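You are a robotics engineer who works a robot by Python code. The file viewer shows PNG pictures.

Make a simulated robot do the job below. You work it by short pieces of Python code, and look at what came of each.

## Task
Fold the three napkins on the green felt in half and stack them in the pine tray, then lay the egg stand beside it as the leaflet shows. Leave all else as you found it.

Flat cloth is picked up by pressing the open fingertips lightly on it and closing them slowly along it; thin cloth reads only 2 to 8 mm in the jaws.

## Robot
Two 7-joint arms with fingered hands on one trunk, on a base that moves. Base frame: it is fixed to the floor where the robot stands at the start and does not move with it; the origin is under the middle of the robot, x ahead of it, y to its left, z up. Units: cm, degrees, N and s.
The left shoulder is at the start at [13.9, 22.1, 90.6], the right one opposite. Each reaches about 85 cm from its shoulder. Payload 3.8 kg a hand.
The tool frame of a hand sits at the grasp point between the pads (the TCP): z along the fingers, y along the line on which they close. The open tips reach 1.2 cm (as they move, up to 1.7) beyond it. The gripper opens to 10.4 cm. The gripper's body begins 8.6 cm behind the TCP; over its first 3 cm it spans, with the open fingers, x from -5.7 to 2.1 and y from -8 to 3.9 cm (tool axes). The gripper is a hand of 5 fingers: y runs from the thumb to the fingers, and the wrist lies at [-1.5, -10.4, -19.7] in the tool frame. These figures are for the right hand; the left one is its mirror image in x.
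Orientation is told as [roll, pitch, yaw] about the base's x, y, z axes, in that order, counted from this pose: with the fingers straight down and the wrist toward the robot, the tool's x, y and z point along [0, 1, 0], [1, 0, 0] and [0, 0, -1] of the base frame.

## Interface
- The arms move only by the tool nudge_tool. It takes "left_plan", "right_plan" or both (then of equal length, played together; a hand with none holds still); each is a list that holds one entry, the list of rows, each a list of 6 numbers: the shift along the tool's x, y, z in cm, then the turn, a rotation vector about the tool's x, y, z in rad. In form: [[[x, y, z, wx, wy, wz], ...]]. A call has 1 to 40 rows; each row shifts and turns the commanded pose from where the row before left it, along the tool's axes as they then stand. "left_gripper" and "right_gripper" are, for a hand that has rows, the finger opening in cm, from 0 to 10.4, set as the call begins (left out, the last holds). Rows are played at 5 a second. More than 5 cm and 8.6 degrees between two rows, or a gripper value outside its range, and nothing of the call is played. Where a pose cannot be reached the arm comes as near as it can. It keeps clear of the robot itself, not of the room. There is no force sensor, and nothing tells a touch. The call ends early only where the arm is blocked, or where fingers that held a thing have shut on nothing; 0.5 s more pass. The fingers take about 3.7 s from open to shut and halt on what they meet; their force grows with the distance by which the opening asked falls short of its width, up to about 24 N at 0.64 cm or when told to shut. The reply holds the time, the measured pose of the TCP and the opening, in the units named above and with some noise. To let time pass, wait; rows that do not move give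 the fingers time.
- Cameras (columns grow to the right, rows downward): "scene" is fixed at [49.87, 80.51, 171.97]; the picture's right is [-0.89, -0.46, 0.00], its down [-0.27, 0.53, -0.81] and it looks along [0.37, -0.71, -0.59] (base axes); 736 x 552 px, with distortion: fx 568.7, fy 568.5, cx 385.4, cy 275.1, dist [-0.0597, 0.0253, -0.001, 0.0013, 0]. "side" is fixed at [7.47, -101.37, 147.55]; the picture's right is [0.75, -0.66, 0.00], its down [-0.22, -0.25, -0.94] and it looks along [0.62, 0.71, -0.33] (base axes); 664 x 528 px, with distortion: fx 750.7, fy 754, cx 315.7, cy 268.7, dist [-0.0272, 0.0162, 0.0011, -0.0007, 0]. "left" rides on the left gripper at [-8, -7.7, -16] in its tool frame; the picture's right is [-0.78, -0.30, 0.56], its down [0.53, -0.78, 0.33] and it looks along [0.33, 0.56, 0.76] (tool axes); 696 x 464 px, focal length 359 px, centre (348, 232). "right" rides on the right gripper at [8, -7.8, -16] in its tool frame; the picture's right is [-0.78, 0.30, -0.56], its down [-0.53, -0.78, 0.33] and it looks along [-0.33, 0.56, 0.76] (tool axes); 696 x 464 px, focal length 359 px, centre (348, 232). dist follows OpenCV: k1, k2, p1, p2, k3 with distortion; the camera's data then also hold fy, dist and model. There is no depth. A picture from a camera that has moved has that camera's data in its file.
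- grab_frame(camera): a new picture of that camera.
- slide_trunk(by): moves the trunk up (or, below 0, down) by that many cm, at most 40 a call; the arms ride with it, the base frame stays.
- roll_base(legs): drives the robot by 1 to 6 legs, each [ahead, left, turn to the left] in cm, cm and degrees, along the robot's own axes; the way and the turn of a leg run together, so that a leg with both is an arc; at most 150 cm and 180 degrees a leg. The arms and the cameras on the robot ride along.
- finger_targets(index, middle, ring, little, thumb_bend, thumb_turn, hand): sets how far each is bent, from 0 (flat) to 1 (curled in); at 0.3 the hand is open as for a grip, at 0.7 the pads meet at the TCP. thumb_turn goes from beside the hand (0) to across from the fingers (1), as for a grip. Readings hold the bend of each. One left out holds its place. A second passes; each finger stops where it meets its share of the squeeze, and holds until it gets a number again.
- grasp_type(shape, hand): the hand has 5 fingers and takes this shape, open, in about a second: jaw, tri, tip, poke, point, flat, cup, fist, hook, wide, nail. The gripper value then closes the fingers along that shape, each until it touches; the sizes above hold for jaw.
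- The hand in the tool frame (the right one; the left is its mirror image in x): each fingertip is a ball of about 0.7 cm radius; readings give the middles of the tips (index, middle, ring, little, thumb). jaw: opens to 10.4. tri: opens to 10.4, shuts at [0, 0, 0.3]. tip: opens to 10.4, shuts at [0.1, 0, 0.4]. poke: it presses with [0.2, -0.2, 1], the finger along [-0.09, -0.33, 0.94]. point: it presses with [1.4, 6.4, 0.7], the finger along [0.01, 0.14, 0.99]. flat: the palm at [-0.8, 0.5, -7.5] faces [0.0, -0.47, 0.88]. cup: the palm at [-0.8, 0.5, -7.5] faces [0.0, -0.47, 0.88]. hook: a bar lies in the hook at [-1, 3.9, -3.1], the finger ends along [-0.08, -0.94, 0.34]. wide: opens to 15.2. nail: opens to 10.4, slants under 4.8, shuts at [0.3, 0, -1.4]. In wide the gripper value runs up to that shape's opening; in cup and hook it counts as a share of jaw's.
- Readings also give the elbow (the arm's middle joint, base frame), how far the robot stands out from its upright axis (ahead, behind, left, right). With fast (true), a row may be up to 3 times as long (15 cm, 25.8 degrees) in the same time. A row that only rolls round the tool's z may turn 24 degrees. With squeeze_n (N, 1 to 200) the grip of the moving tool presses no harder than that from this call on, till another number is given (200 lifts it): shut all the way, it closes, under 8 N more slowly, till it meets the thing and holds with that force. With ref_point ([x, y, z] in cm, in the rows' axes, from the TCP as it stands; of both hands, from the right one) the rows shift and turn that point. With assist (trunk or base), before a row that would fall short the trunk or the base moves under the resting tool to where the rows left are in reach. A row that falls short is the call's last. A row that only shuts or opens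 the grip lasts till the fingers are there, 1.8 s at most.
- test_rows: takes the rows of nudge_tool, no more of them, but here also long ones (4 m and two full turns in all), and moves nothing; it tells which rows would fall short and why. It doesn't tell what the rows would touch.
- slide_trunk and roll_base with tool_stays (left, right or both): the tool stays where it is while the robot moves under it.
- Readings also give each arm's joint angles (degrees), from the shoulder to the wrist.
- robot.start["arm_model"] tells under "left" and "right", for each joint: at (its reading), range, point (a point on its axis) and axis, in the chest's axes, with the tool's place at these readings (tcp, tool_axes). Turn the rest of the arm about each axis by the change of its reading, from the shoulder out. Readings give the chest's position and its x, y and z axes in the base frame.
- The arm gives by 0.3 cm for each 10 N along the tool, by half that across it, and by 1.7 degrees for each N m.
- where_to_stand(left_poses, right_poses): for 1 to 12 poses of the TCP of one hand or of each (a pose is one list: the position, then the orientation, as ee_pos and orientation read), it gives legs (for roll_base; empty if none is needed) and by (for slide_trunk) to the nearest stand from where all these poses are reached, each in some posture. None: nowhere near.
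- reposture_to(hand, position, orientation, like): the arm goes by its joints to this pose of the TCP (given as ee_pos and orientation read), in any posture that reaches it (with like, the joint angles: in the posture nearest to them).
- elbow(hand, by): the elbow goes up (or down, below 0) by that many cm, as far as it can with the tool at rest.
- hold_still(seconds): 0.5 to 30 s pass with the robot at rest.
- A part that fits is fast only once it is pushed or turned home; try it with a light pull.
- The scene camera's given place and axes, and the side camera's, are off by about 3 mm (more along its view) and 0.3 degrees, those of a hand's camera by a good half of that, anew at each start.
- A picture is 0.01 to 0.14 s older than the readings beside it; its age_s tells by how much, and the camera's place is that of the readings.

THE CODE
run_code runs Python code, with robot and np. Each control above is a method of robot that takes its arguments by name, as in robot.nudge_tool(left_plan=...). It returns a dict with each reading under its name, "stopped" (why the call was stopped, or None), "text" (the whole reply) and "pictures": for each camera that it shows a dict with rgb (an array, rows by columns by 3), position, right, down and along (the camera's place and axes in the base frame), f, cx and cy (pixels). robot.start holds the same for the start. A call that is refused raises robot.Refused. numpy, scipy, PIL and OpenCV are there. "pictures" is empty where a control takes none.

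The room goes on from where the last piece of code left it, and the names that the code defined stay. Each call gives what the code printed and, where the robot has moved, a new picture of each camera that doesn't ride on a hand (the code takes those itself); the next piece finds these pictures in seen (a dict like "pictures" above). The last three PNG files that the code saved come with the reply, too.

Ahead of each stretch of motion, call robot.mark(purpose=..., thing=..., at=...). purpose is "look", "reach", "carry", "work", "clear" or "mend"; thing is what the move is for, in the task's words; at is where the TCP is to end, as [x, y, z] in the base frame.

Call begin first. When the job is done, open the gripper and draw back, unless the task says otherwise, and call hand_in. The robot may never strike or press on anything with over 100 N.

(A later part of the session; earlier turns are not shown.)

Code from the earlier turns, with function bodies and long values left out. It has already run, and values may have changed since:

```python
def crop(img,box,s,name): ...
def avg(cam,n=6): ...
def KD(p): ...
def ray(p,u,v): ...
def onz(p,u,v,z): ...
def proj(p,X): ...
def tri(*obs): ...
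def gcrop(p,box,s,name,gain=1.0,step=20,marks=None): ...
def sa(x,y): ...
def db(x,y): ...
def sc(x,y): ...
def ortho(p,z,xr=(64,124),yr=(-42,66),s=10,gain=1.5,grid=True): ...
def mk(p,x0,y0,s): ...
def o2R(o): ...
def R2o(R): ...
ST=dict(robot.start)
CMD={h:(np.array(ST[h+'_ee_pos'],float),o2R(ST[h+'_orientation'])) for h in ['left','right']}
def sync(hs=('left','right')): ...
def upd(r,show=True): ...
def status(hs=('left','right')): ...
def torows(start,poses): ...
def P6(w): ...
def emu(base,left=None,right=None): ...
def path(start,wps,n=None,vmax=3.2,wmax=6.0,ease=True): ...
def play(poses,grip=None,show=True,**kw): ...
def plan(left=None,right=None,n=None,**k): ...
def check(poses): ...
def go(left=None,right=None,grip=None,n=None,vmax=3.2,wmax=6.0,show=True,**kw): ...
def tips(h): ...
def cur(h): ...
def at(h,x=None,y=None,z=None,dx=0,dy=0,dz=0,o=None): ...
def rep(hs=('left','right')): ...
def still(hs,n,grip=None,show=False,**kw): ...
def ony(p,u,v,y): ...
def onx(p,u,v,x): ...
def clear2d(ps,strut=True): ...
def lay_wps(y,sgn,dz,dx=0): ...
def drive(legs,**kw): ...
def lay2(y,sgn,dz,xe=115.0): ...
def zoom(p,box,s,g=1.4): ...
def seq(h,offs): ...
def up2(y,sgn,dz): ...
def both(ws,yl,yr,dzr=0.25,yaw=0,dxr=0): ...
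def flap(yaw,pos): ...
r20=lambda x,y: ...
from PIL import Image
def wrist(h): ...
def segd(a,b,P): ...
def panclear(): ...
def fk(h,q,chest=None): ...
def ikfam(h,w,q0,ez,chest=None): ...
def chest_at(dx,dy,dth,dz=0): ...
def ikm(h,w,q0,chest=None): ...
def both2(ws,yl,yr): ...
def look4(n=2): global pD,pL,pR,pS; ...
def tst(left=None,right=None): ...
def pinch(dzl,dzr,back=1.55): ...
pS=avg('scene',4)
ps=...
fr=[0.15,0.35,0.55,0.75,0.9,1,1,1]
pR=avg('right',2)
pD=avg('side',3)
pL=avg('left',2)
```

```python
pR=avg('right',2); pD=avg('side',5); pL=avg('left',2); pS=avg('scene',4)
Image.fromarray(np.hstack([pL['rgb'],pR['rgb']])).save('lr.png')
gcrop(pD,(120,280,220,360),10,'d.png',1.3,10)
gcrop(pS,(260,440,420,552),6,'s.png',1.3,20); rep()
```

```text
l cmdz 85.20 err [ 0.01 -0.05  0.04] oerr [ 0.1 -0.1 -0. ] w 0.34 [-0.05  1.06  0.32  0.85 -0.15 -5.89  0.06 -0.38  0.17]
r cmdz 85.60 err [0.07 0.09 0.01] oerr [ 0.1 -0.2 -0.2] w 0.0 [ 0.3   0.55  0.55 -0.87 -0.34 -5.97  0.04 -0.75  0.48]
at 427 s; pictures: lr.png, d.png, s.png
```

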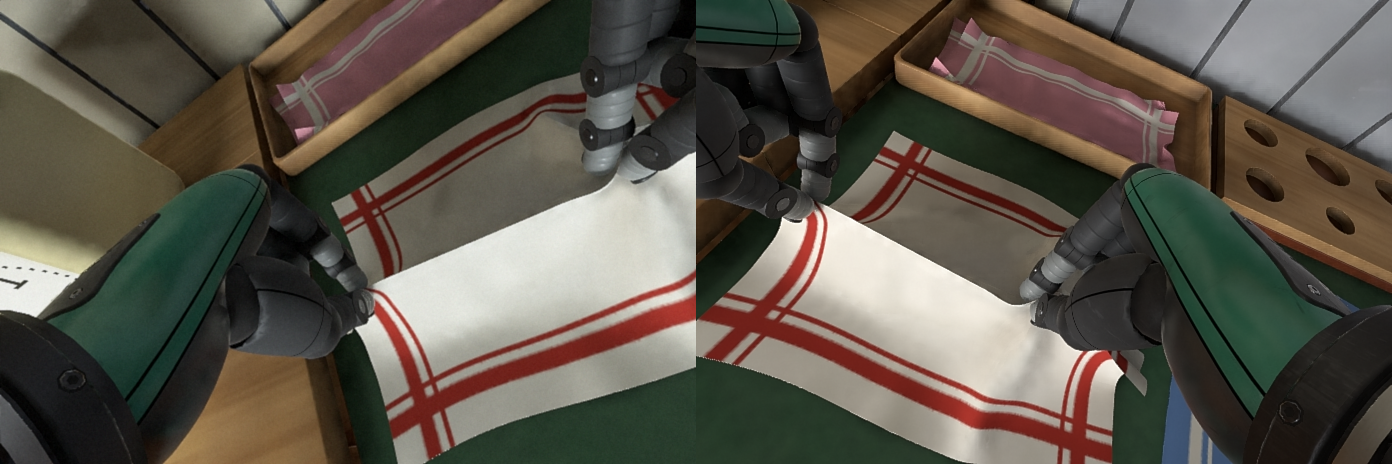

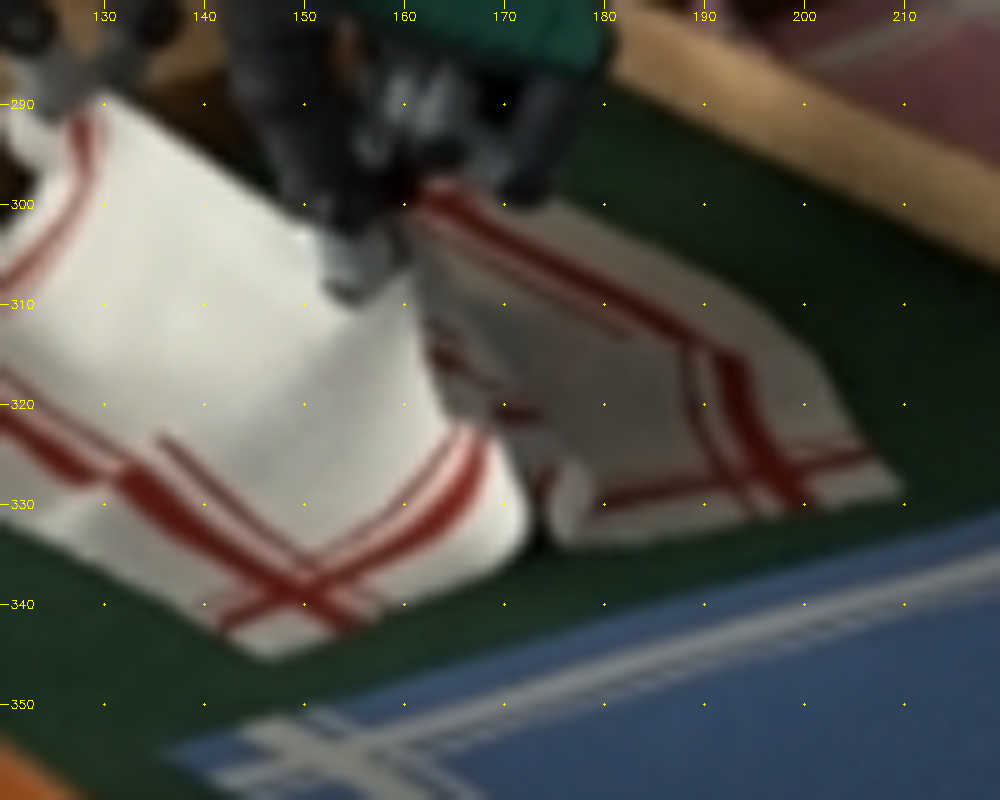

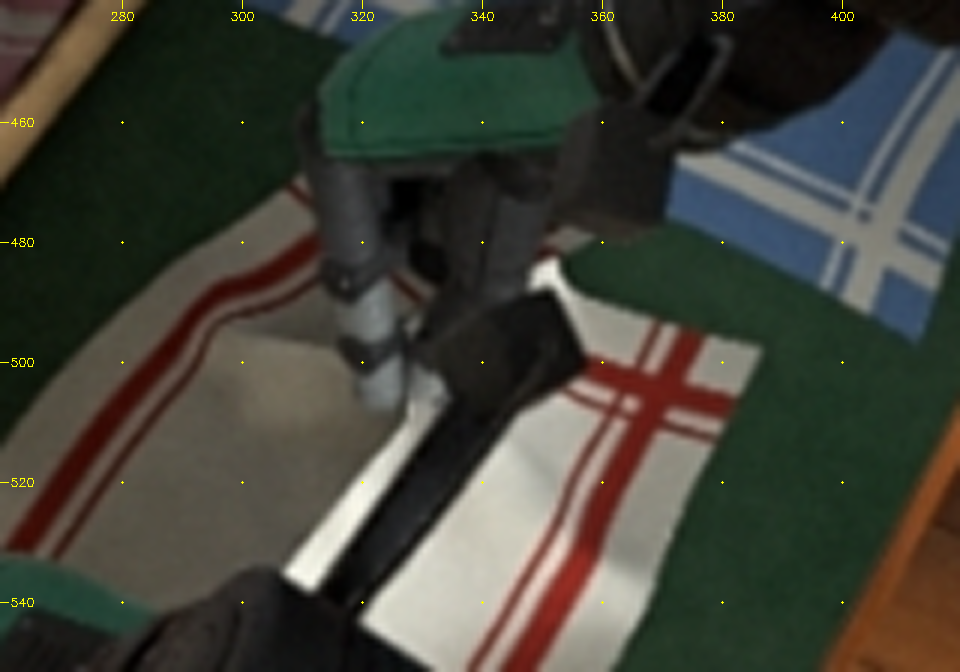

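```python
gcrop(pR,(330,310,470,464),6,'r.png',1.0,20)
print(tri((pD,167.5,322),(pR,410,352)), tri((pD,165.5,322),(pR,399,350)), tri((pD,171.5,329),(pS,351,484)))
print(onz(pD,146,345,80.3), onz(pS,387,497,80.3), onz(pD,210,328,80.3))
```

```text
(array([82.87, 32.81, 82.75]), [0.18, 0.18]) (array([82.77, 33.46, 82.58]), [0.21, 0.21]) (array([82.6 , 30.83, 81.84]), [0.17, 0.17])
[75.73 30.16 80.3 ] [76.29 29.2  80.3 ] [90.81 28.63 80.3 ]
at 427 s; pictures: r.png
```

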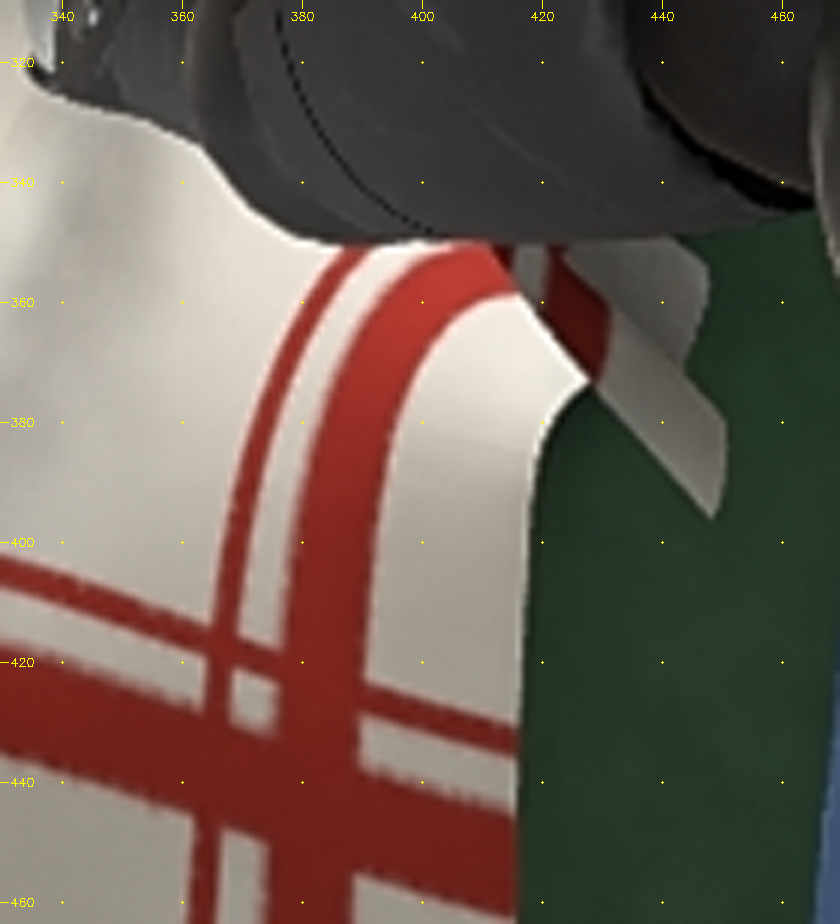

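```python
robot.mark(purpose='mend',thing='white napkin: slide the right pinch out along the crease',at=[82.6,32.4,85.0])
ps=plan(None,[[83.05,36.6,85.45,17,-1,0],[82.9,35.2,85.3,13,-1,0]],12,ease=False); assert check(ps)
ps['right']=[CMD['right']]*2+ps['right']
r=play(ps,0.0,False,squeeze_n=1.5); rep(); print(r['stopped'])
pR=avg('right',1);pR=avg('right',2); pD=avg('side',3); pL=avg('left',2)
Image.fromarray(np.hstack([pL['rgb'],pR['rgb']])).save('lr.png')
gcrop(pD,(70,270,240,360),6,'d.png',1.3,20)
```

```text
l cmdz 85.20 err [-0.09 -0.26 -0.01] oerr [-0.1  0.  -0.3] w 0.34 [-0.18  0.98  0.3   0.85 -0.15 -5.89 -0.09 -0.34  0.22]
r cmdz 85.30 err [0.05 0.3  0.08] oerr [ 0.3 -0.1  0.3] w 0.0 [ 0.12  0.7   0.51 -0.82 -0.4  -4.99  0.42 -0.85  0.45]
None
at 430 s; pictures: scene, side, lr.png, d.png
```

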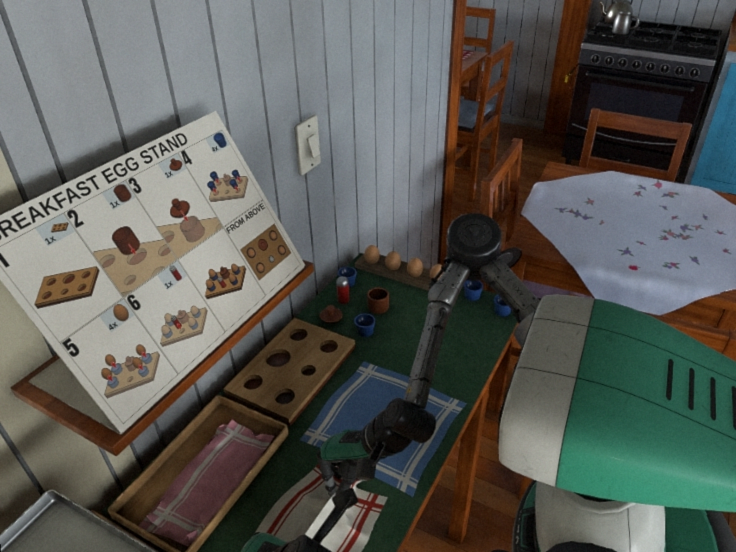

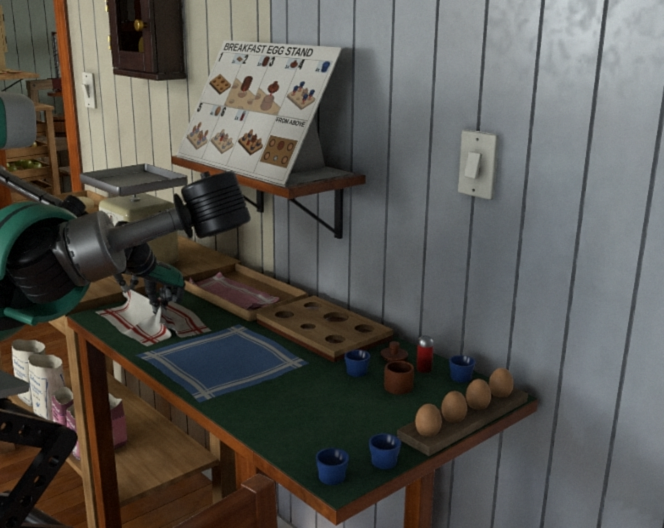

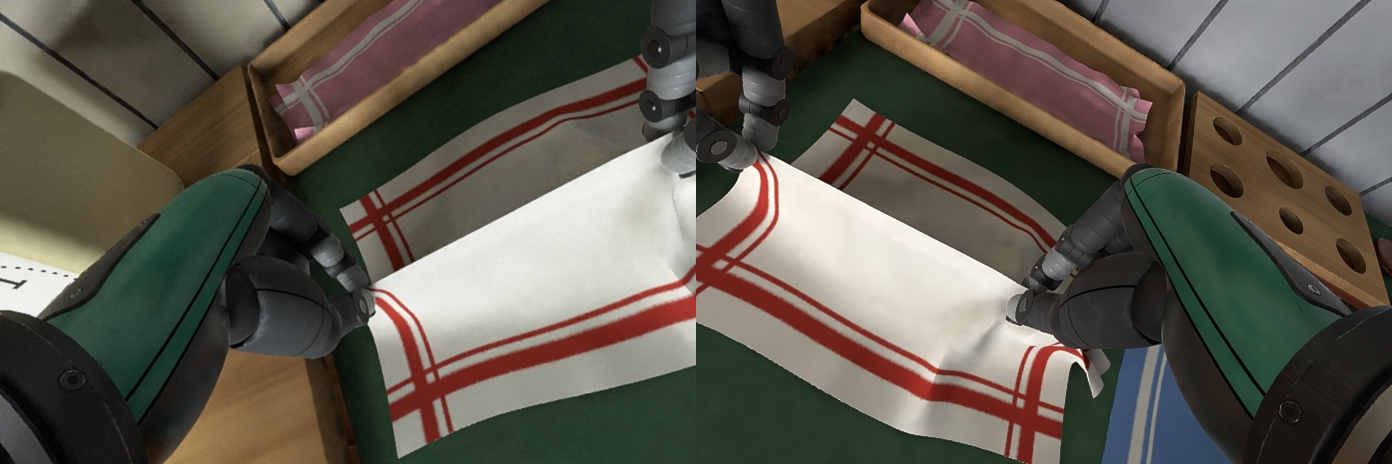

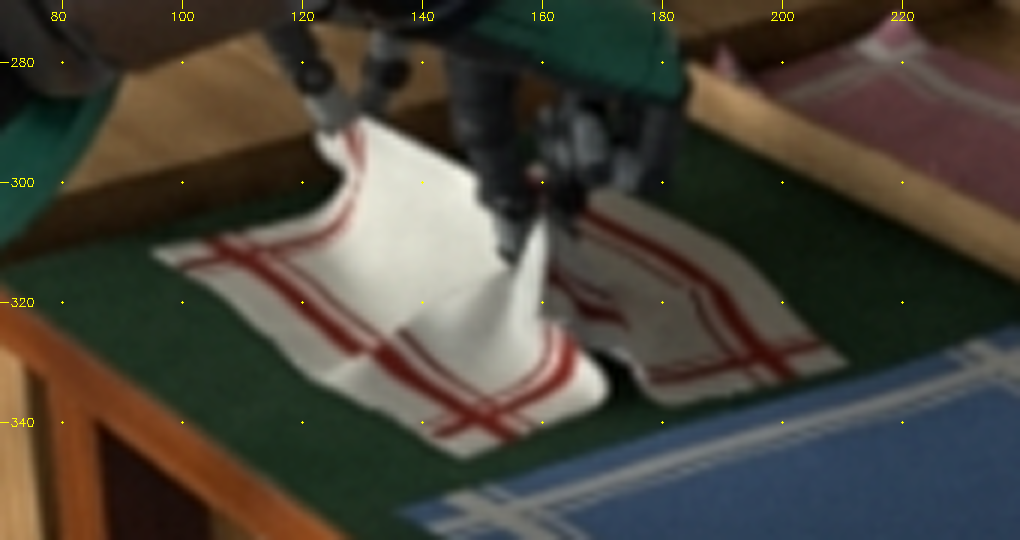

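```python
r=go(right=[[83.1,37.3,85.2,17,-1,0]],n=4,show=False,squeeze_n=10); rep(); print(r['stopped'])
pR=avg('right',1);pR=avg('right',2); pD=avg('side',4); pL=avg('left',2)
Image.fromarray(np.hstack([pL['rgb'],pR['rgb']])).save('lr.png')
gcrop(pD,(120,280,220,360),10,'d.png',1.3,10)
```

```text
l cmdz 85.20 err [-0.03  0.04 -0.01] oerr [ 0.1  0.  -0. ] w 0.34 [-0.08  1.    0.25  0.85 -0.15 -5.89 -0.03 -0.42  0.23]
r cmdz 85.20 err [ 0.04  0.13 -0.03] oerr [ 0.   0.1 -0.1] w 0.0 [ 0.72  0.55  0.52 -0.94 -0.28 -5.81  0.61 -0.79  0.55]
None
at 432 s; pictures: scene, side, lr.png, d.png
```

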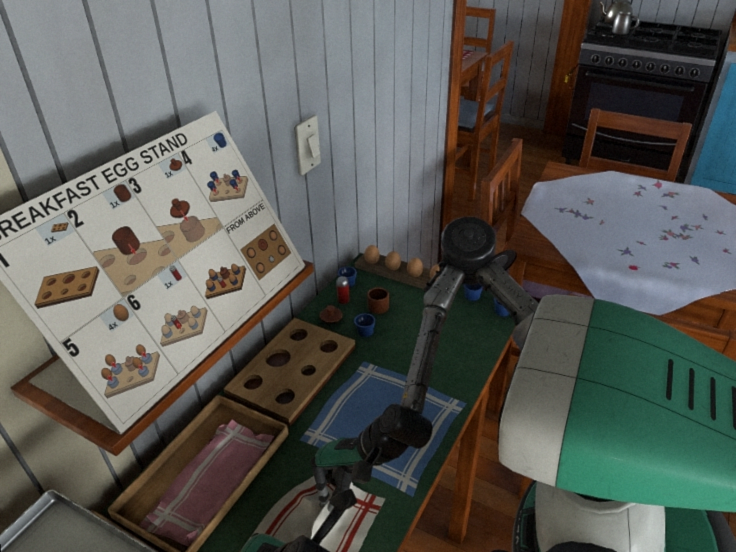

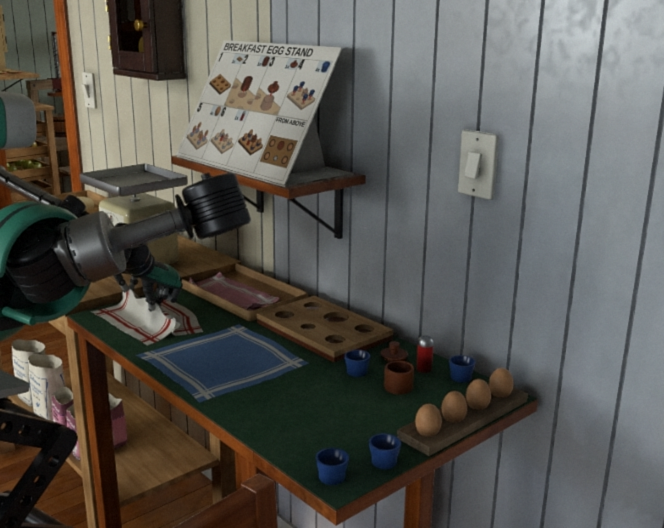

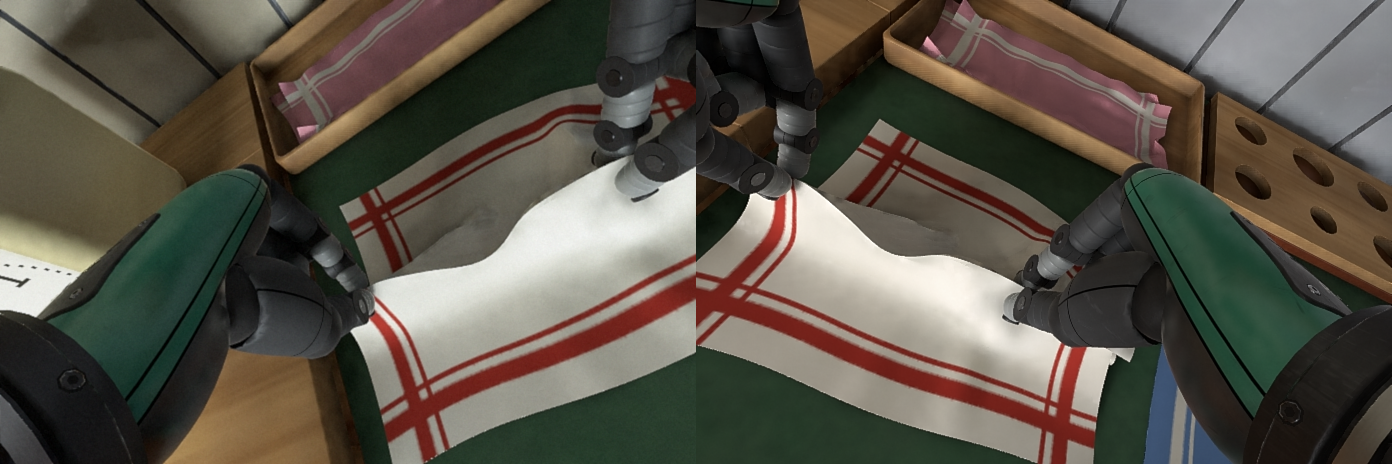

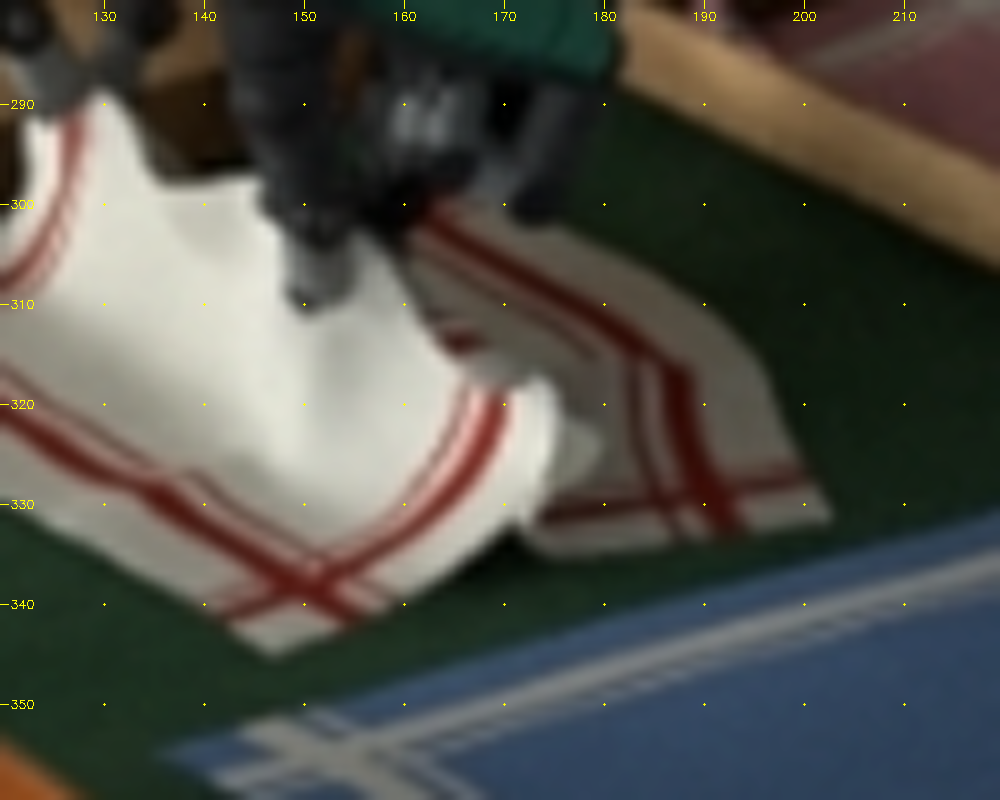

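```python
print(ST['right_bend'],ST['left_bend'],ST['right_fingertips'])
print(tri((pD,169,318),(pR,378,347)))
gcrop(pR,(240,220,470,464),4,'r.png',1.0,20)
gcrop(pL,(520,60,696,260),4.5,'l.png',1.0,20)
```

```text
[0.66, 1.0, 1.0, 1.0, 0.7, 1.0] [0.68, 1.0, 1.0, 1.0, 0.7, 1.0] [[0.72, 0.55, 0.52], [-0.94, -0.28, -5.81], [-2.54, -0.64, -6.51], [-3.7, -0.57, -7.03], [0.61, -0.79, 0.55]]
(array([82.93, 33.64, 82.95]), [0.64, 0.64])
at 432 s; pictures: r.png, l.png
```

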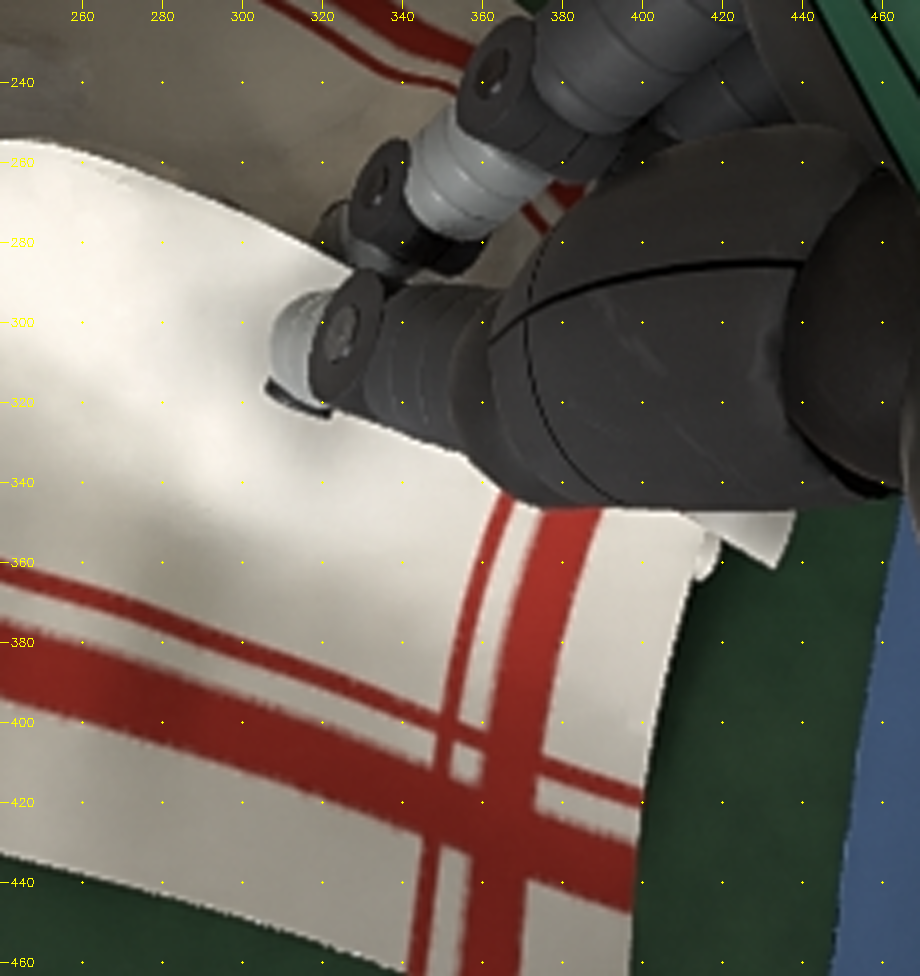

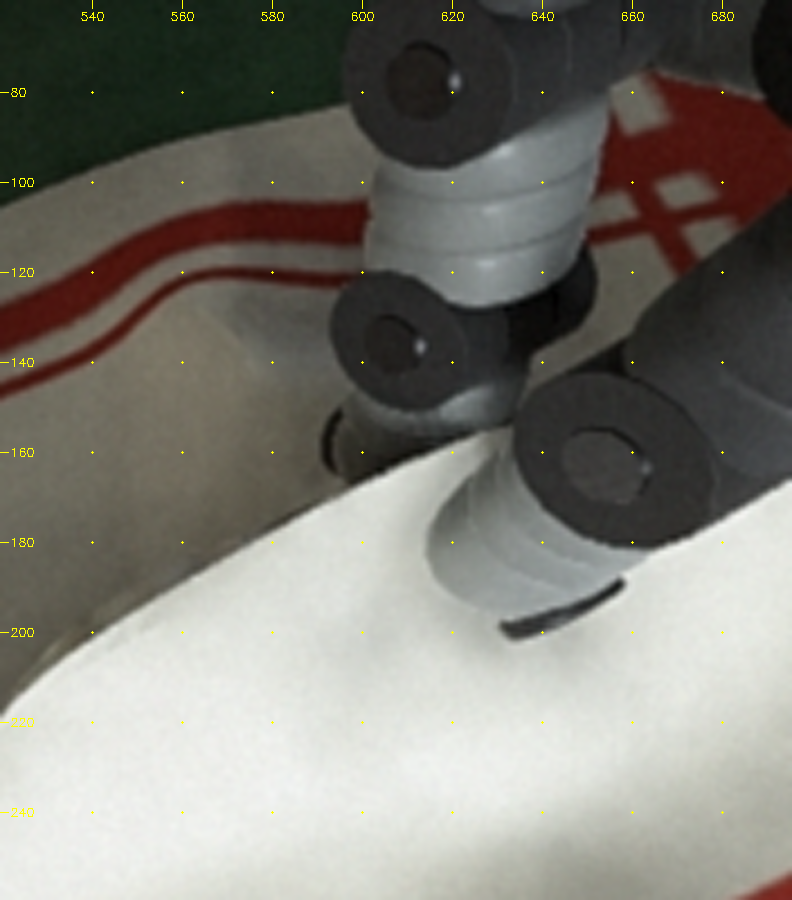

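```python
r=upd(robot.finger_targets(hand='right',index=0.65,thumb_bend=0.69),False); rep(['right']); print(ST['right_bend'])
for y,ro in ((35.6,13),(34.6,11),(33.6,9),(32.8,7)):
    r=go(right=[[82.9,y,85.2,ro,-1,0]],n=3,show=False); rep()
    if ST['left_ee_pos'][1]-CMD['left'][0][1]<-0.2 or r['stopped']: break
pR=avg('right',1);pR=avg('right',2); pD=avg('side',4); pL=avg('left',2)
Image.fromarray(np.hstack([pL['rgb'],pR['rgb']])).save('lr.png')
gcrop(pD,(70,270,240,360),6,'d.png',1.3,20)
```

```text
r cmdz 85.20 err [ 0.04  0.11 -0.03] oerr [ 0.1  0.1 -0.1] w 0.84 [ 0.57  1.3   0.61 -0.93 -0.14 -5.91 -0.17 -0.92  0.28]
[0.62, 1.0, 1.0, 1.0, 0.69, 1.0]
l cmdz 85.20 err [-0.04  0.04 -0.01] oerr [ 0.1  0.  -0. ] w 0.34 [-0.08  1.    0.25  0.85 -0.15 -5.89 -0.03 -0.42  0.23]
r cmdz 85.20 err [0.05 0.1  0.01] oerr [ 0.  -0.2 -0.1] w 1.33 [ 0.65  1.73  0.64 -0.93 -0.14 -5.91 -0.17 -0.92  0.28]
l cmdz 85.20 err [-0.04  0.03 -0.01] oerr [ 0.1  0.  -0. ] w 0.34 [-0.08  1.    0.25  0.85 -0.15 -5.89 -0.03 -0.42  0.23]
r cmdz 85.20 err [0.05 0.09 0.07] oerr [ 0.3  0.  -0.1] w 1.33 [ 0.65  1.73  0.64 -0.93 -0.14 -5.91 -0.17 -0.92  0.28]
l cmdz 85.20 err [-0.04  0.03 -0.01] oerr [ 0.1  0.  -0. ] w 0.34 [-0.08  1.    0.25  0.85 -0.15 -5.89 -0.03 -0.42  0.23]
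r cmdz 85.20 err [0.02 0.1  0.06] oerr [ 0.1  0.2 -0.1] w 1.33 [ 0.65  1.73  0.64 -0.93 -0.14 -5.91 -0.17 -0.92  0.28]
l cmdz 85.20 err [-0.04  0.03  0.01] oerr [ 0.1  0.  -0. ] w 0.34 [-0.08  1.    0.25  0.85 -0.15 -5.89 -0.03 -0.42  0.23]
r cmdz 85.20 err [0.09 0.11 0.05] oerr [ 0.1 -0.1 -0.1] w 1.33 [ 0.65  1.73  0.64 -0.93 -0.14 -5.91 -0.17 -0.92  0.28]
at 438 s; pictures: scene, side, lr.png, d.png
```

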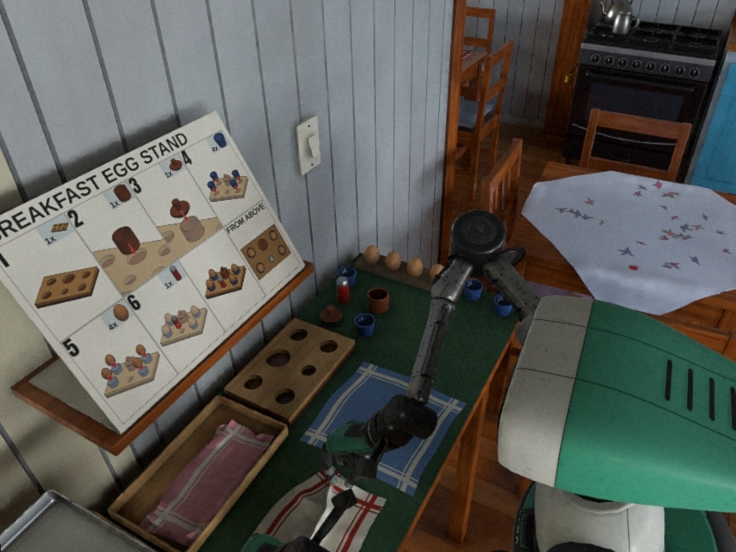

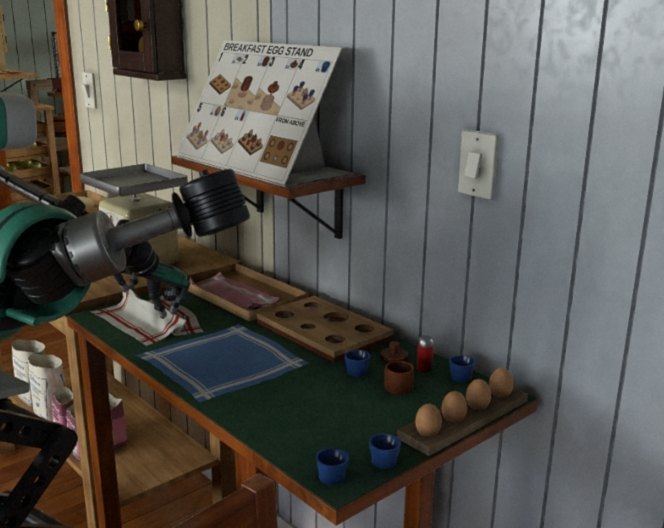

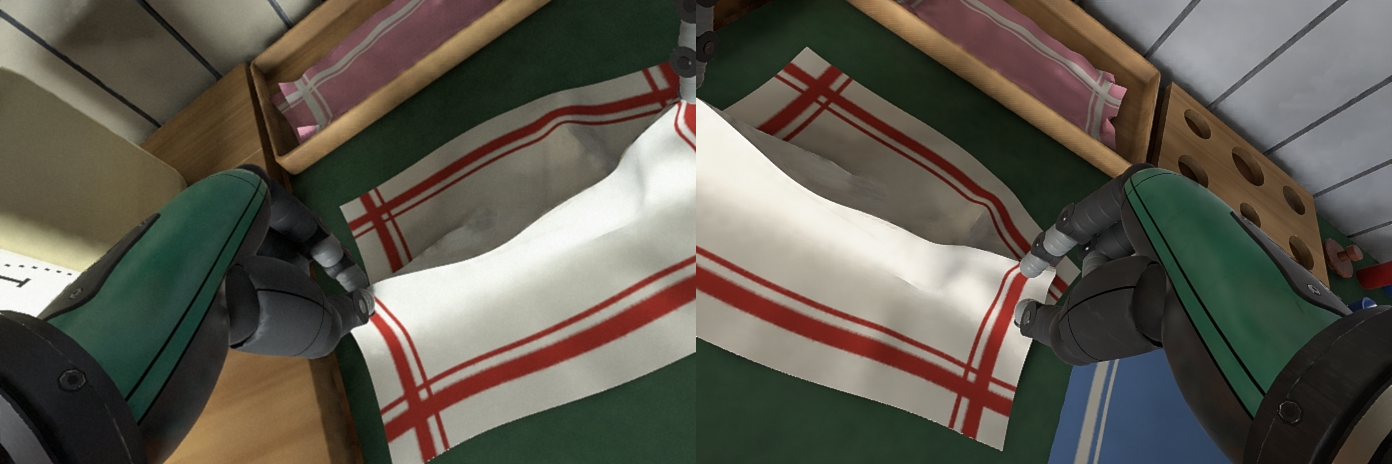

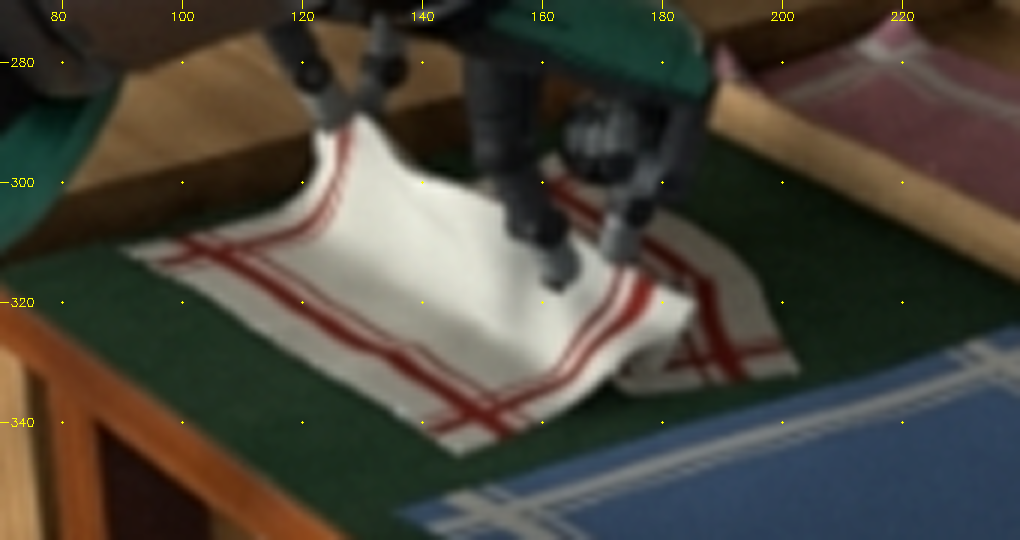

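```python
pD=avg('side',6); pS=avg('scene',4)
gcrop(pD,(135,295,215,350),12,'d.png',1.2,10)
gcrop(pR,(230,200,400,400),4.6,'r.png',1.0,20)
gcrop(pS,(290,450,400,540),8,'s.png',1.3,10)
print(tips('right')[[0,4]])
```

```text
[[84.73 33.63 84.73]
 [82.08 32.78 84.93]]
at 438 s; pictures: d.png, r.png, s.png
```

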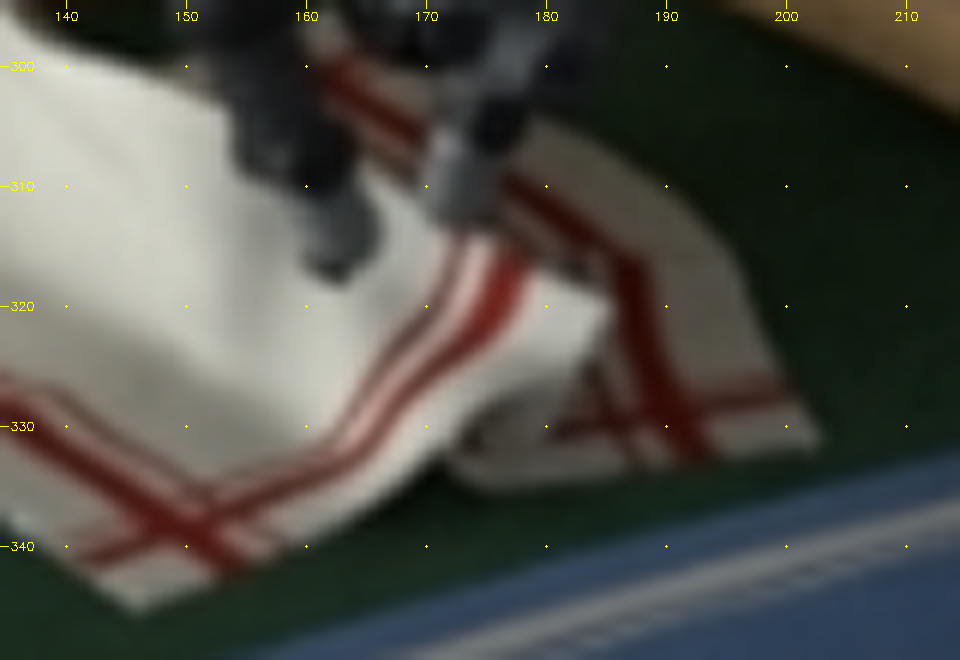

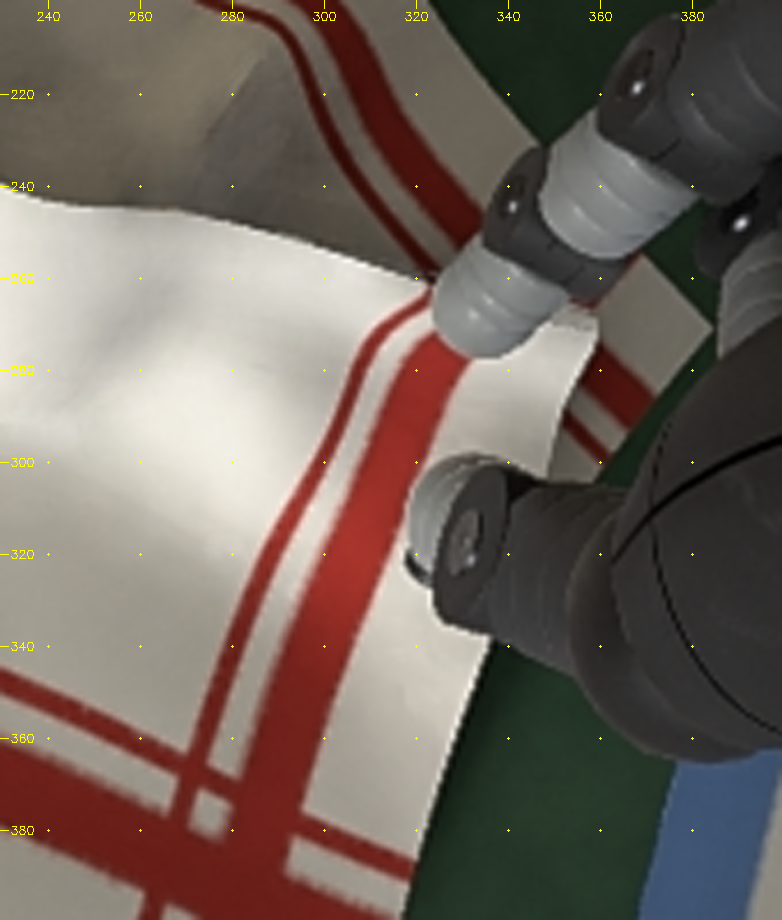

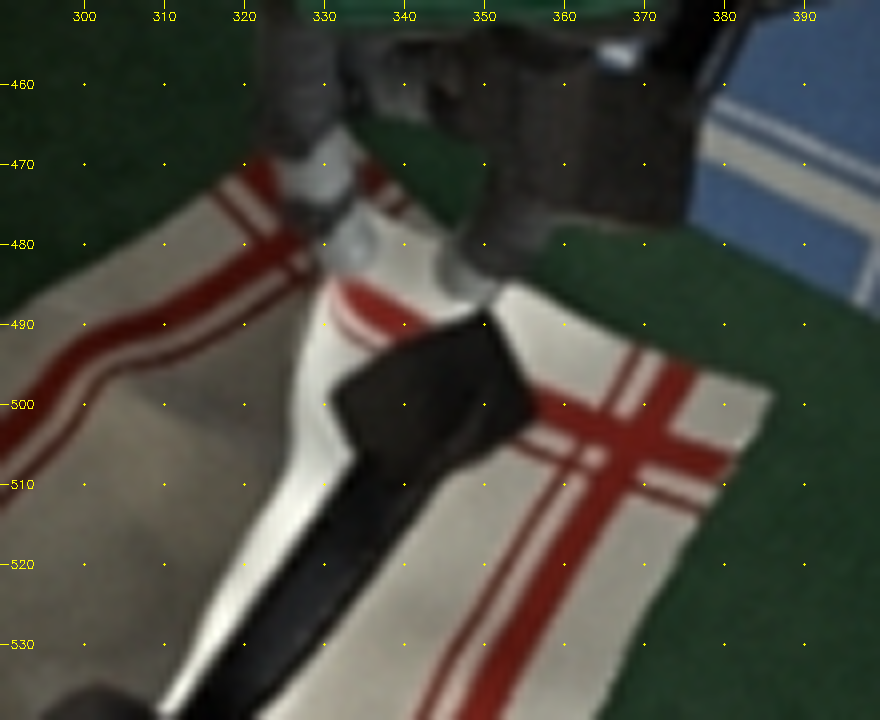

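```python
print('edge crest',tri((pD,185,319),(pR,359.5,270)))
print('thin crest',tri((pD,173.5,314),(pR,322,264)))
print('thin cross',tri((pD,150.5,336),(pR,271,367),(pS,360.5,505.5)))
# thin stripe profile: right-cam pixels intersected with the side-cam curve
sd=np.array([(150.5,336),(158,333.5),(162,331),(165,326.5),(168,322.5),(171,319.5),(172.5,316),(173.5,314)])
sd=np.vstack([sd[i]*(1-t)+sd[i+1]*t for i in range(len(sd)-1) for t in np.arange(0,1,.1)])
prev=None;s=0
for u,v in ((271,367),(277,349),(284,329),(292,313),(300,299),(306,283),(311,272),(322,264)):
    c=[tri((pD,a,b),(pR,u,v)) for a,b in sd]; X,e=min(c,key=lambda t:t[1][0])
    s+=0 if prev is None else np.linalg.norm(X-prev); prev=X; print(X,e,round(s,1))
```

```text
edge crest (array([86.38, 31.42, 82.9 ]), [0.12, 0.12])
thin crest (array([85.1 , 34.07, 83.57]), [0.09, 0.09])
thin cross (array([79.22, 33.52, 80.54]), [0.53, 0.32, 0.55])
[79.42 33.74 80.23] [0.03, 0.03] 0
[80.52 33.8  80.22] [0.01, 0.01] 1.1
[81.7  33.93 80.43] [0.0, 0.0] 2.3
[82.57 34.02 81.16] [0.01, 0.01] 3.5
[83.33 34.05 81.81] [0.0, 0.0] 4.5
[84.22 34.2  82.27] [0.01, 0.01] 5.5
[84.75 34.3  82.82] [0.02, 0.02] 6.2
[85.09 34.07 83.54] [0.11, 0.11] 7.1
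at 438 s; pictures: none, as the robot has not moved
```

```python
robot.mark(purpose='mend',thing='white napkin: take the ridge at its right end',at=[85.0,33.5,83.2])
ps=plan(None,[[85.2,33.3,85.5,7,5,0],[86.4,33.5,84.6,7,10,0],[86.4,33.5,82.9,7,11,0]],None,vmax=0.9,wmax=3); assert check(ps)
r=play(ps,3.4,False,squeeze_n=12); rep(['right']); print(tips('right')[[0,4]],ST['right_shape'])
pR=avg('right',1); pR=avg('right',1); pD=avg('side',4)
gcrop(pD,(135,285,215,350),11,'d.png',1.2,10)
gcrop(pR,(230,200,400,400),4.6,'r.png',1.0,20)
```

```text
r cmdz 82.90 err [0.06 0.07 0.  ] oerr [-0.3 -0.   0.1] w 3.38 [-0.07  2.42  0.41 -0.85 -0.34 -4.7  -0.07 -2.44  0.33]
[[88.76 33.55 82.03]
 [84.   33.53 83.04]] tip
at 440 s; pictures: scene, side, d.png, r.png
```

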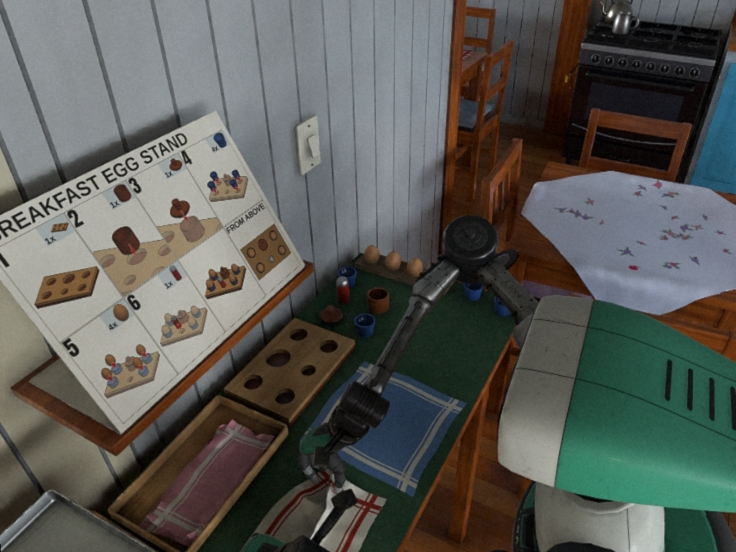

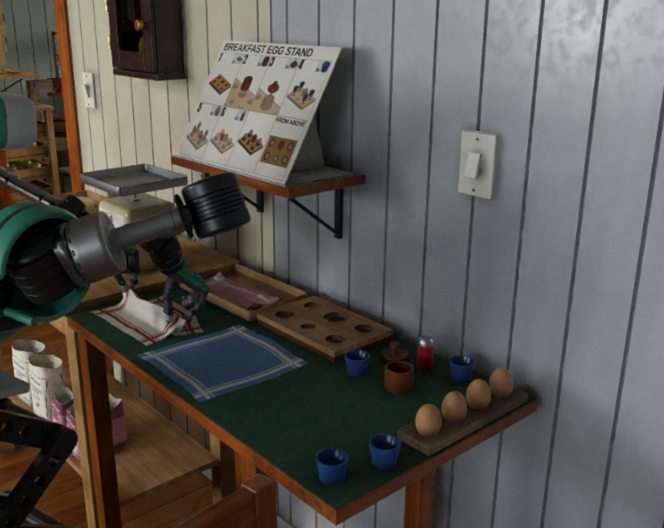

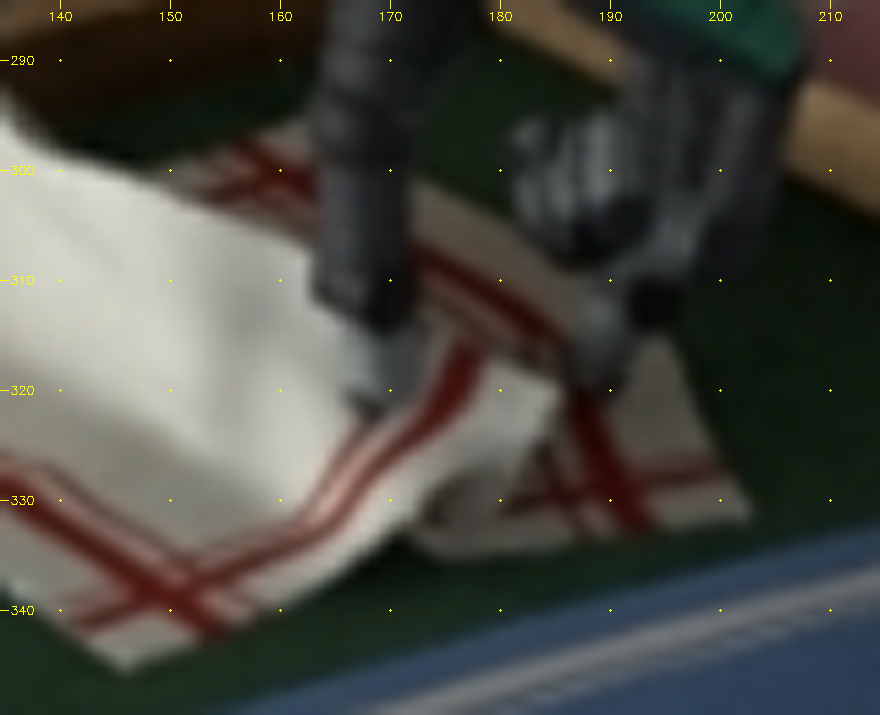

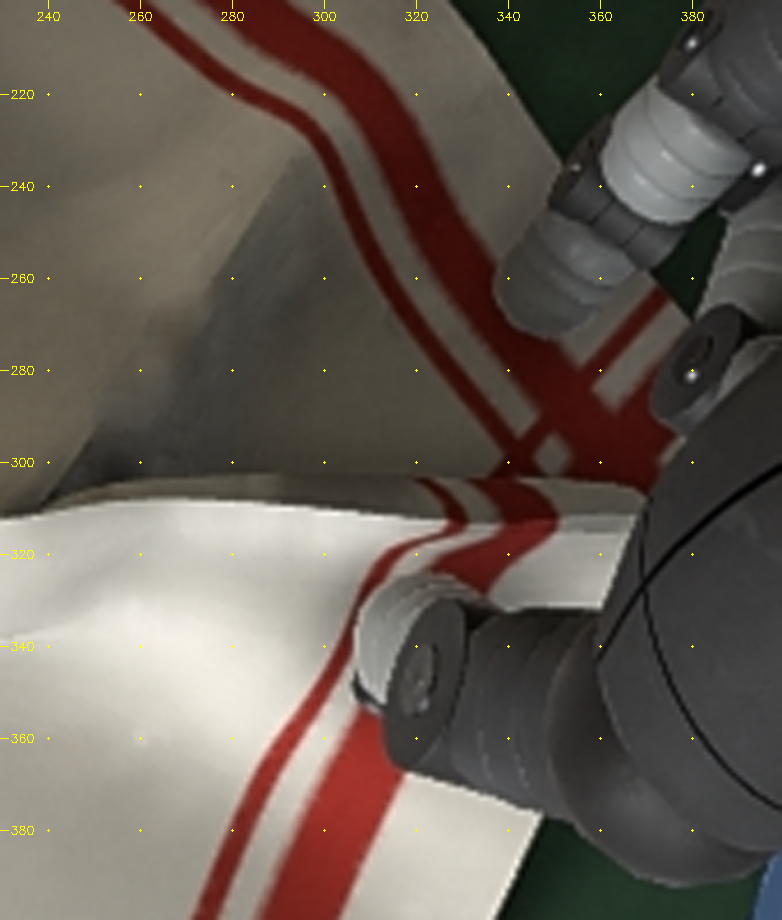

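```python
fr=[0.12,0.3,0.5,0.7,0.88,1,1,1]
r=play({'right':seq('right',[(-1.3*f,0,0.1*f) for f in fr])},0.0,False,squeeze_n=12); rep(['right']); print(tips('right')[[0,4]])
r=go(right=[[84.0,33.0,87.4,6,0,0]],left=[[84.0,51.7,87.2,-6,-1,0]],n=5,show=False); rep()
pR=avg('right',1);pR=avg('right',1); pD=avg('side',3); pL=avg('left',1)
Image.fromarray(np.hstack([pL['rgb'],pR['rgb']])).save('lr.png')
gcrop(pD,(70,260,240,360),6,'d.png',1.3,20)
```

```text
r cmdz 83.00 err [0.09 0.12 0.01] oerr [-0.3 -0.   0. ] w 0.0 [ 0.1   0.7   0.58 -0.88 -0.36 -4.86 -0.16 -0.54  0.45]
[[85.77 33.79 82.32]
 [84.57 33.51 82.66]]
l cmdz 87.20 err [ 0.02  0.06 -0.01] oerr [-0.2 -0.1  0. ] w 0.34 [-0.08  1.    0.25  0.85 -0.15 -5.89 -0.03 -0.42  0.23]
r cmdz 87.40 err [0.06 0.11 0.07] oerr [-0.2  0.   0.1] w 0.0 [ 0.16  0.57  0.52 -0.84 -0.25 -5.94  0.01 -0.75  0.52]
at 444 s; pictures: scene, side, lr.png, d.png
```

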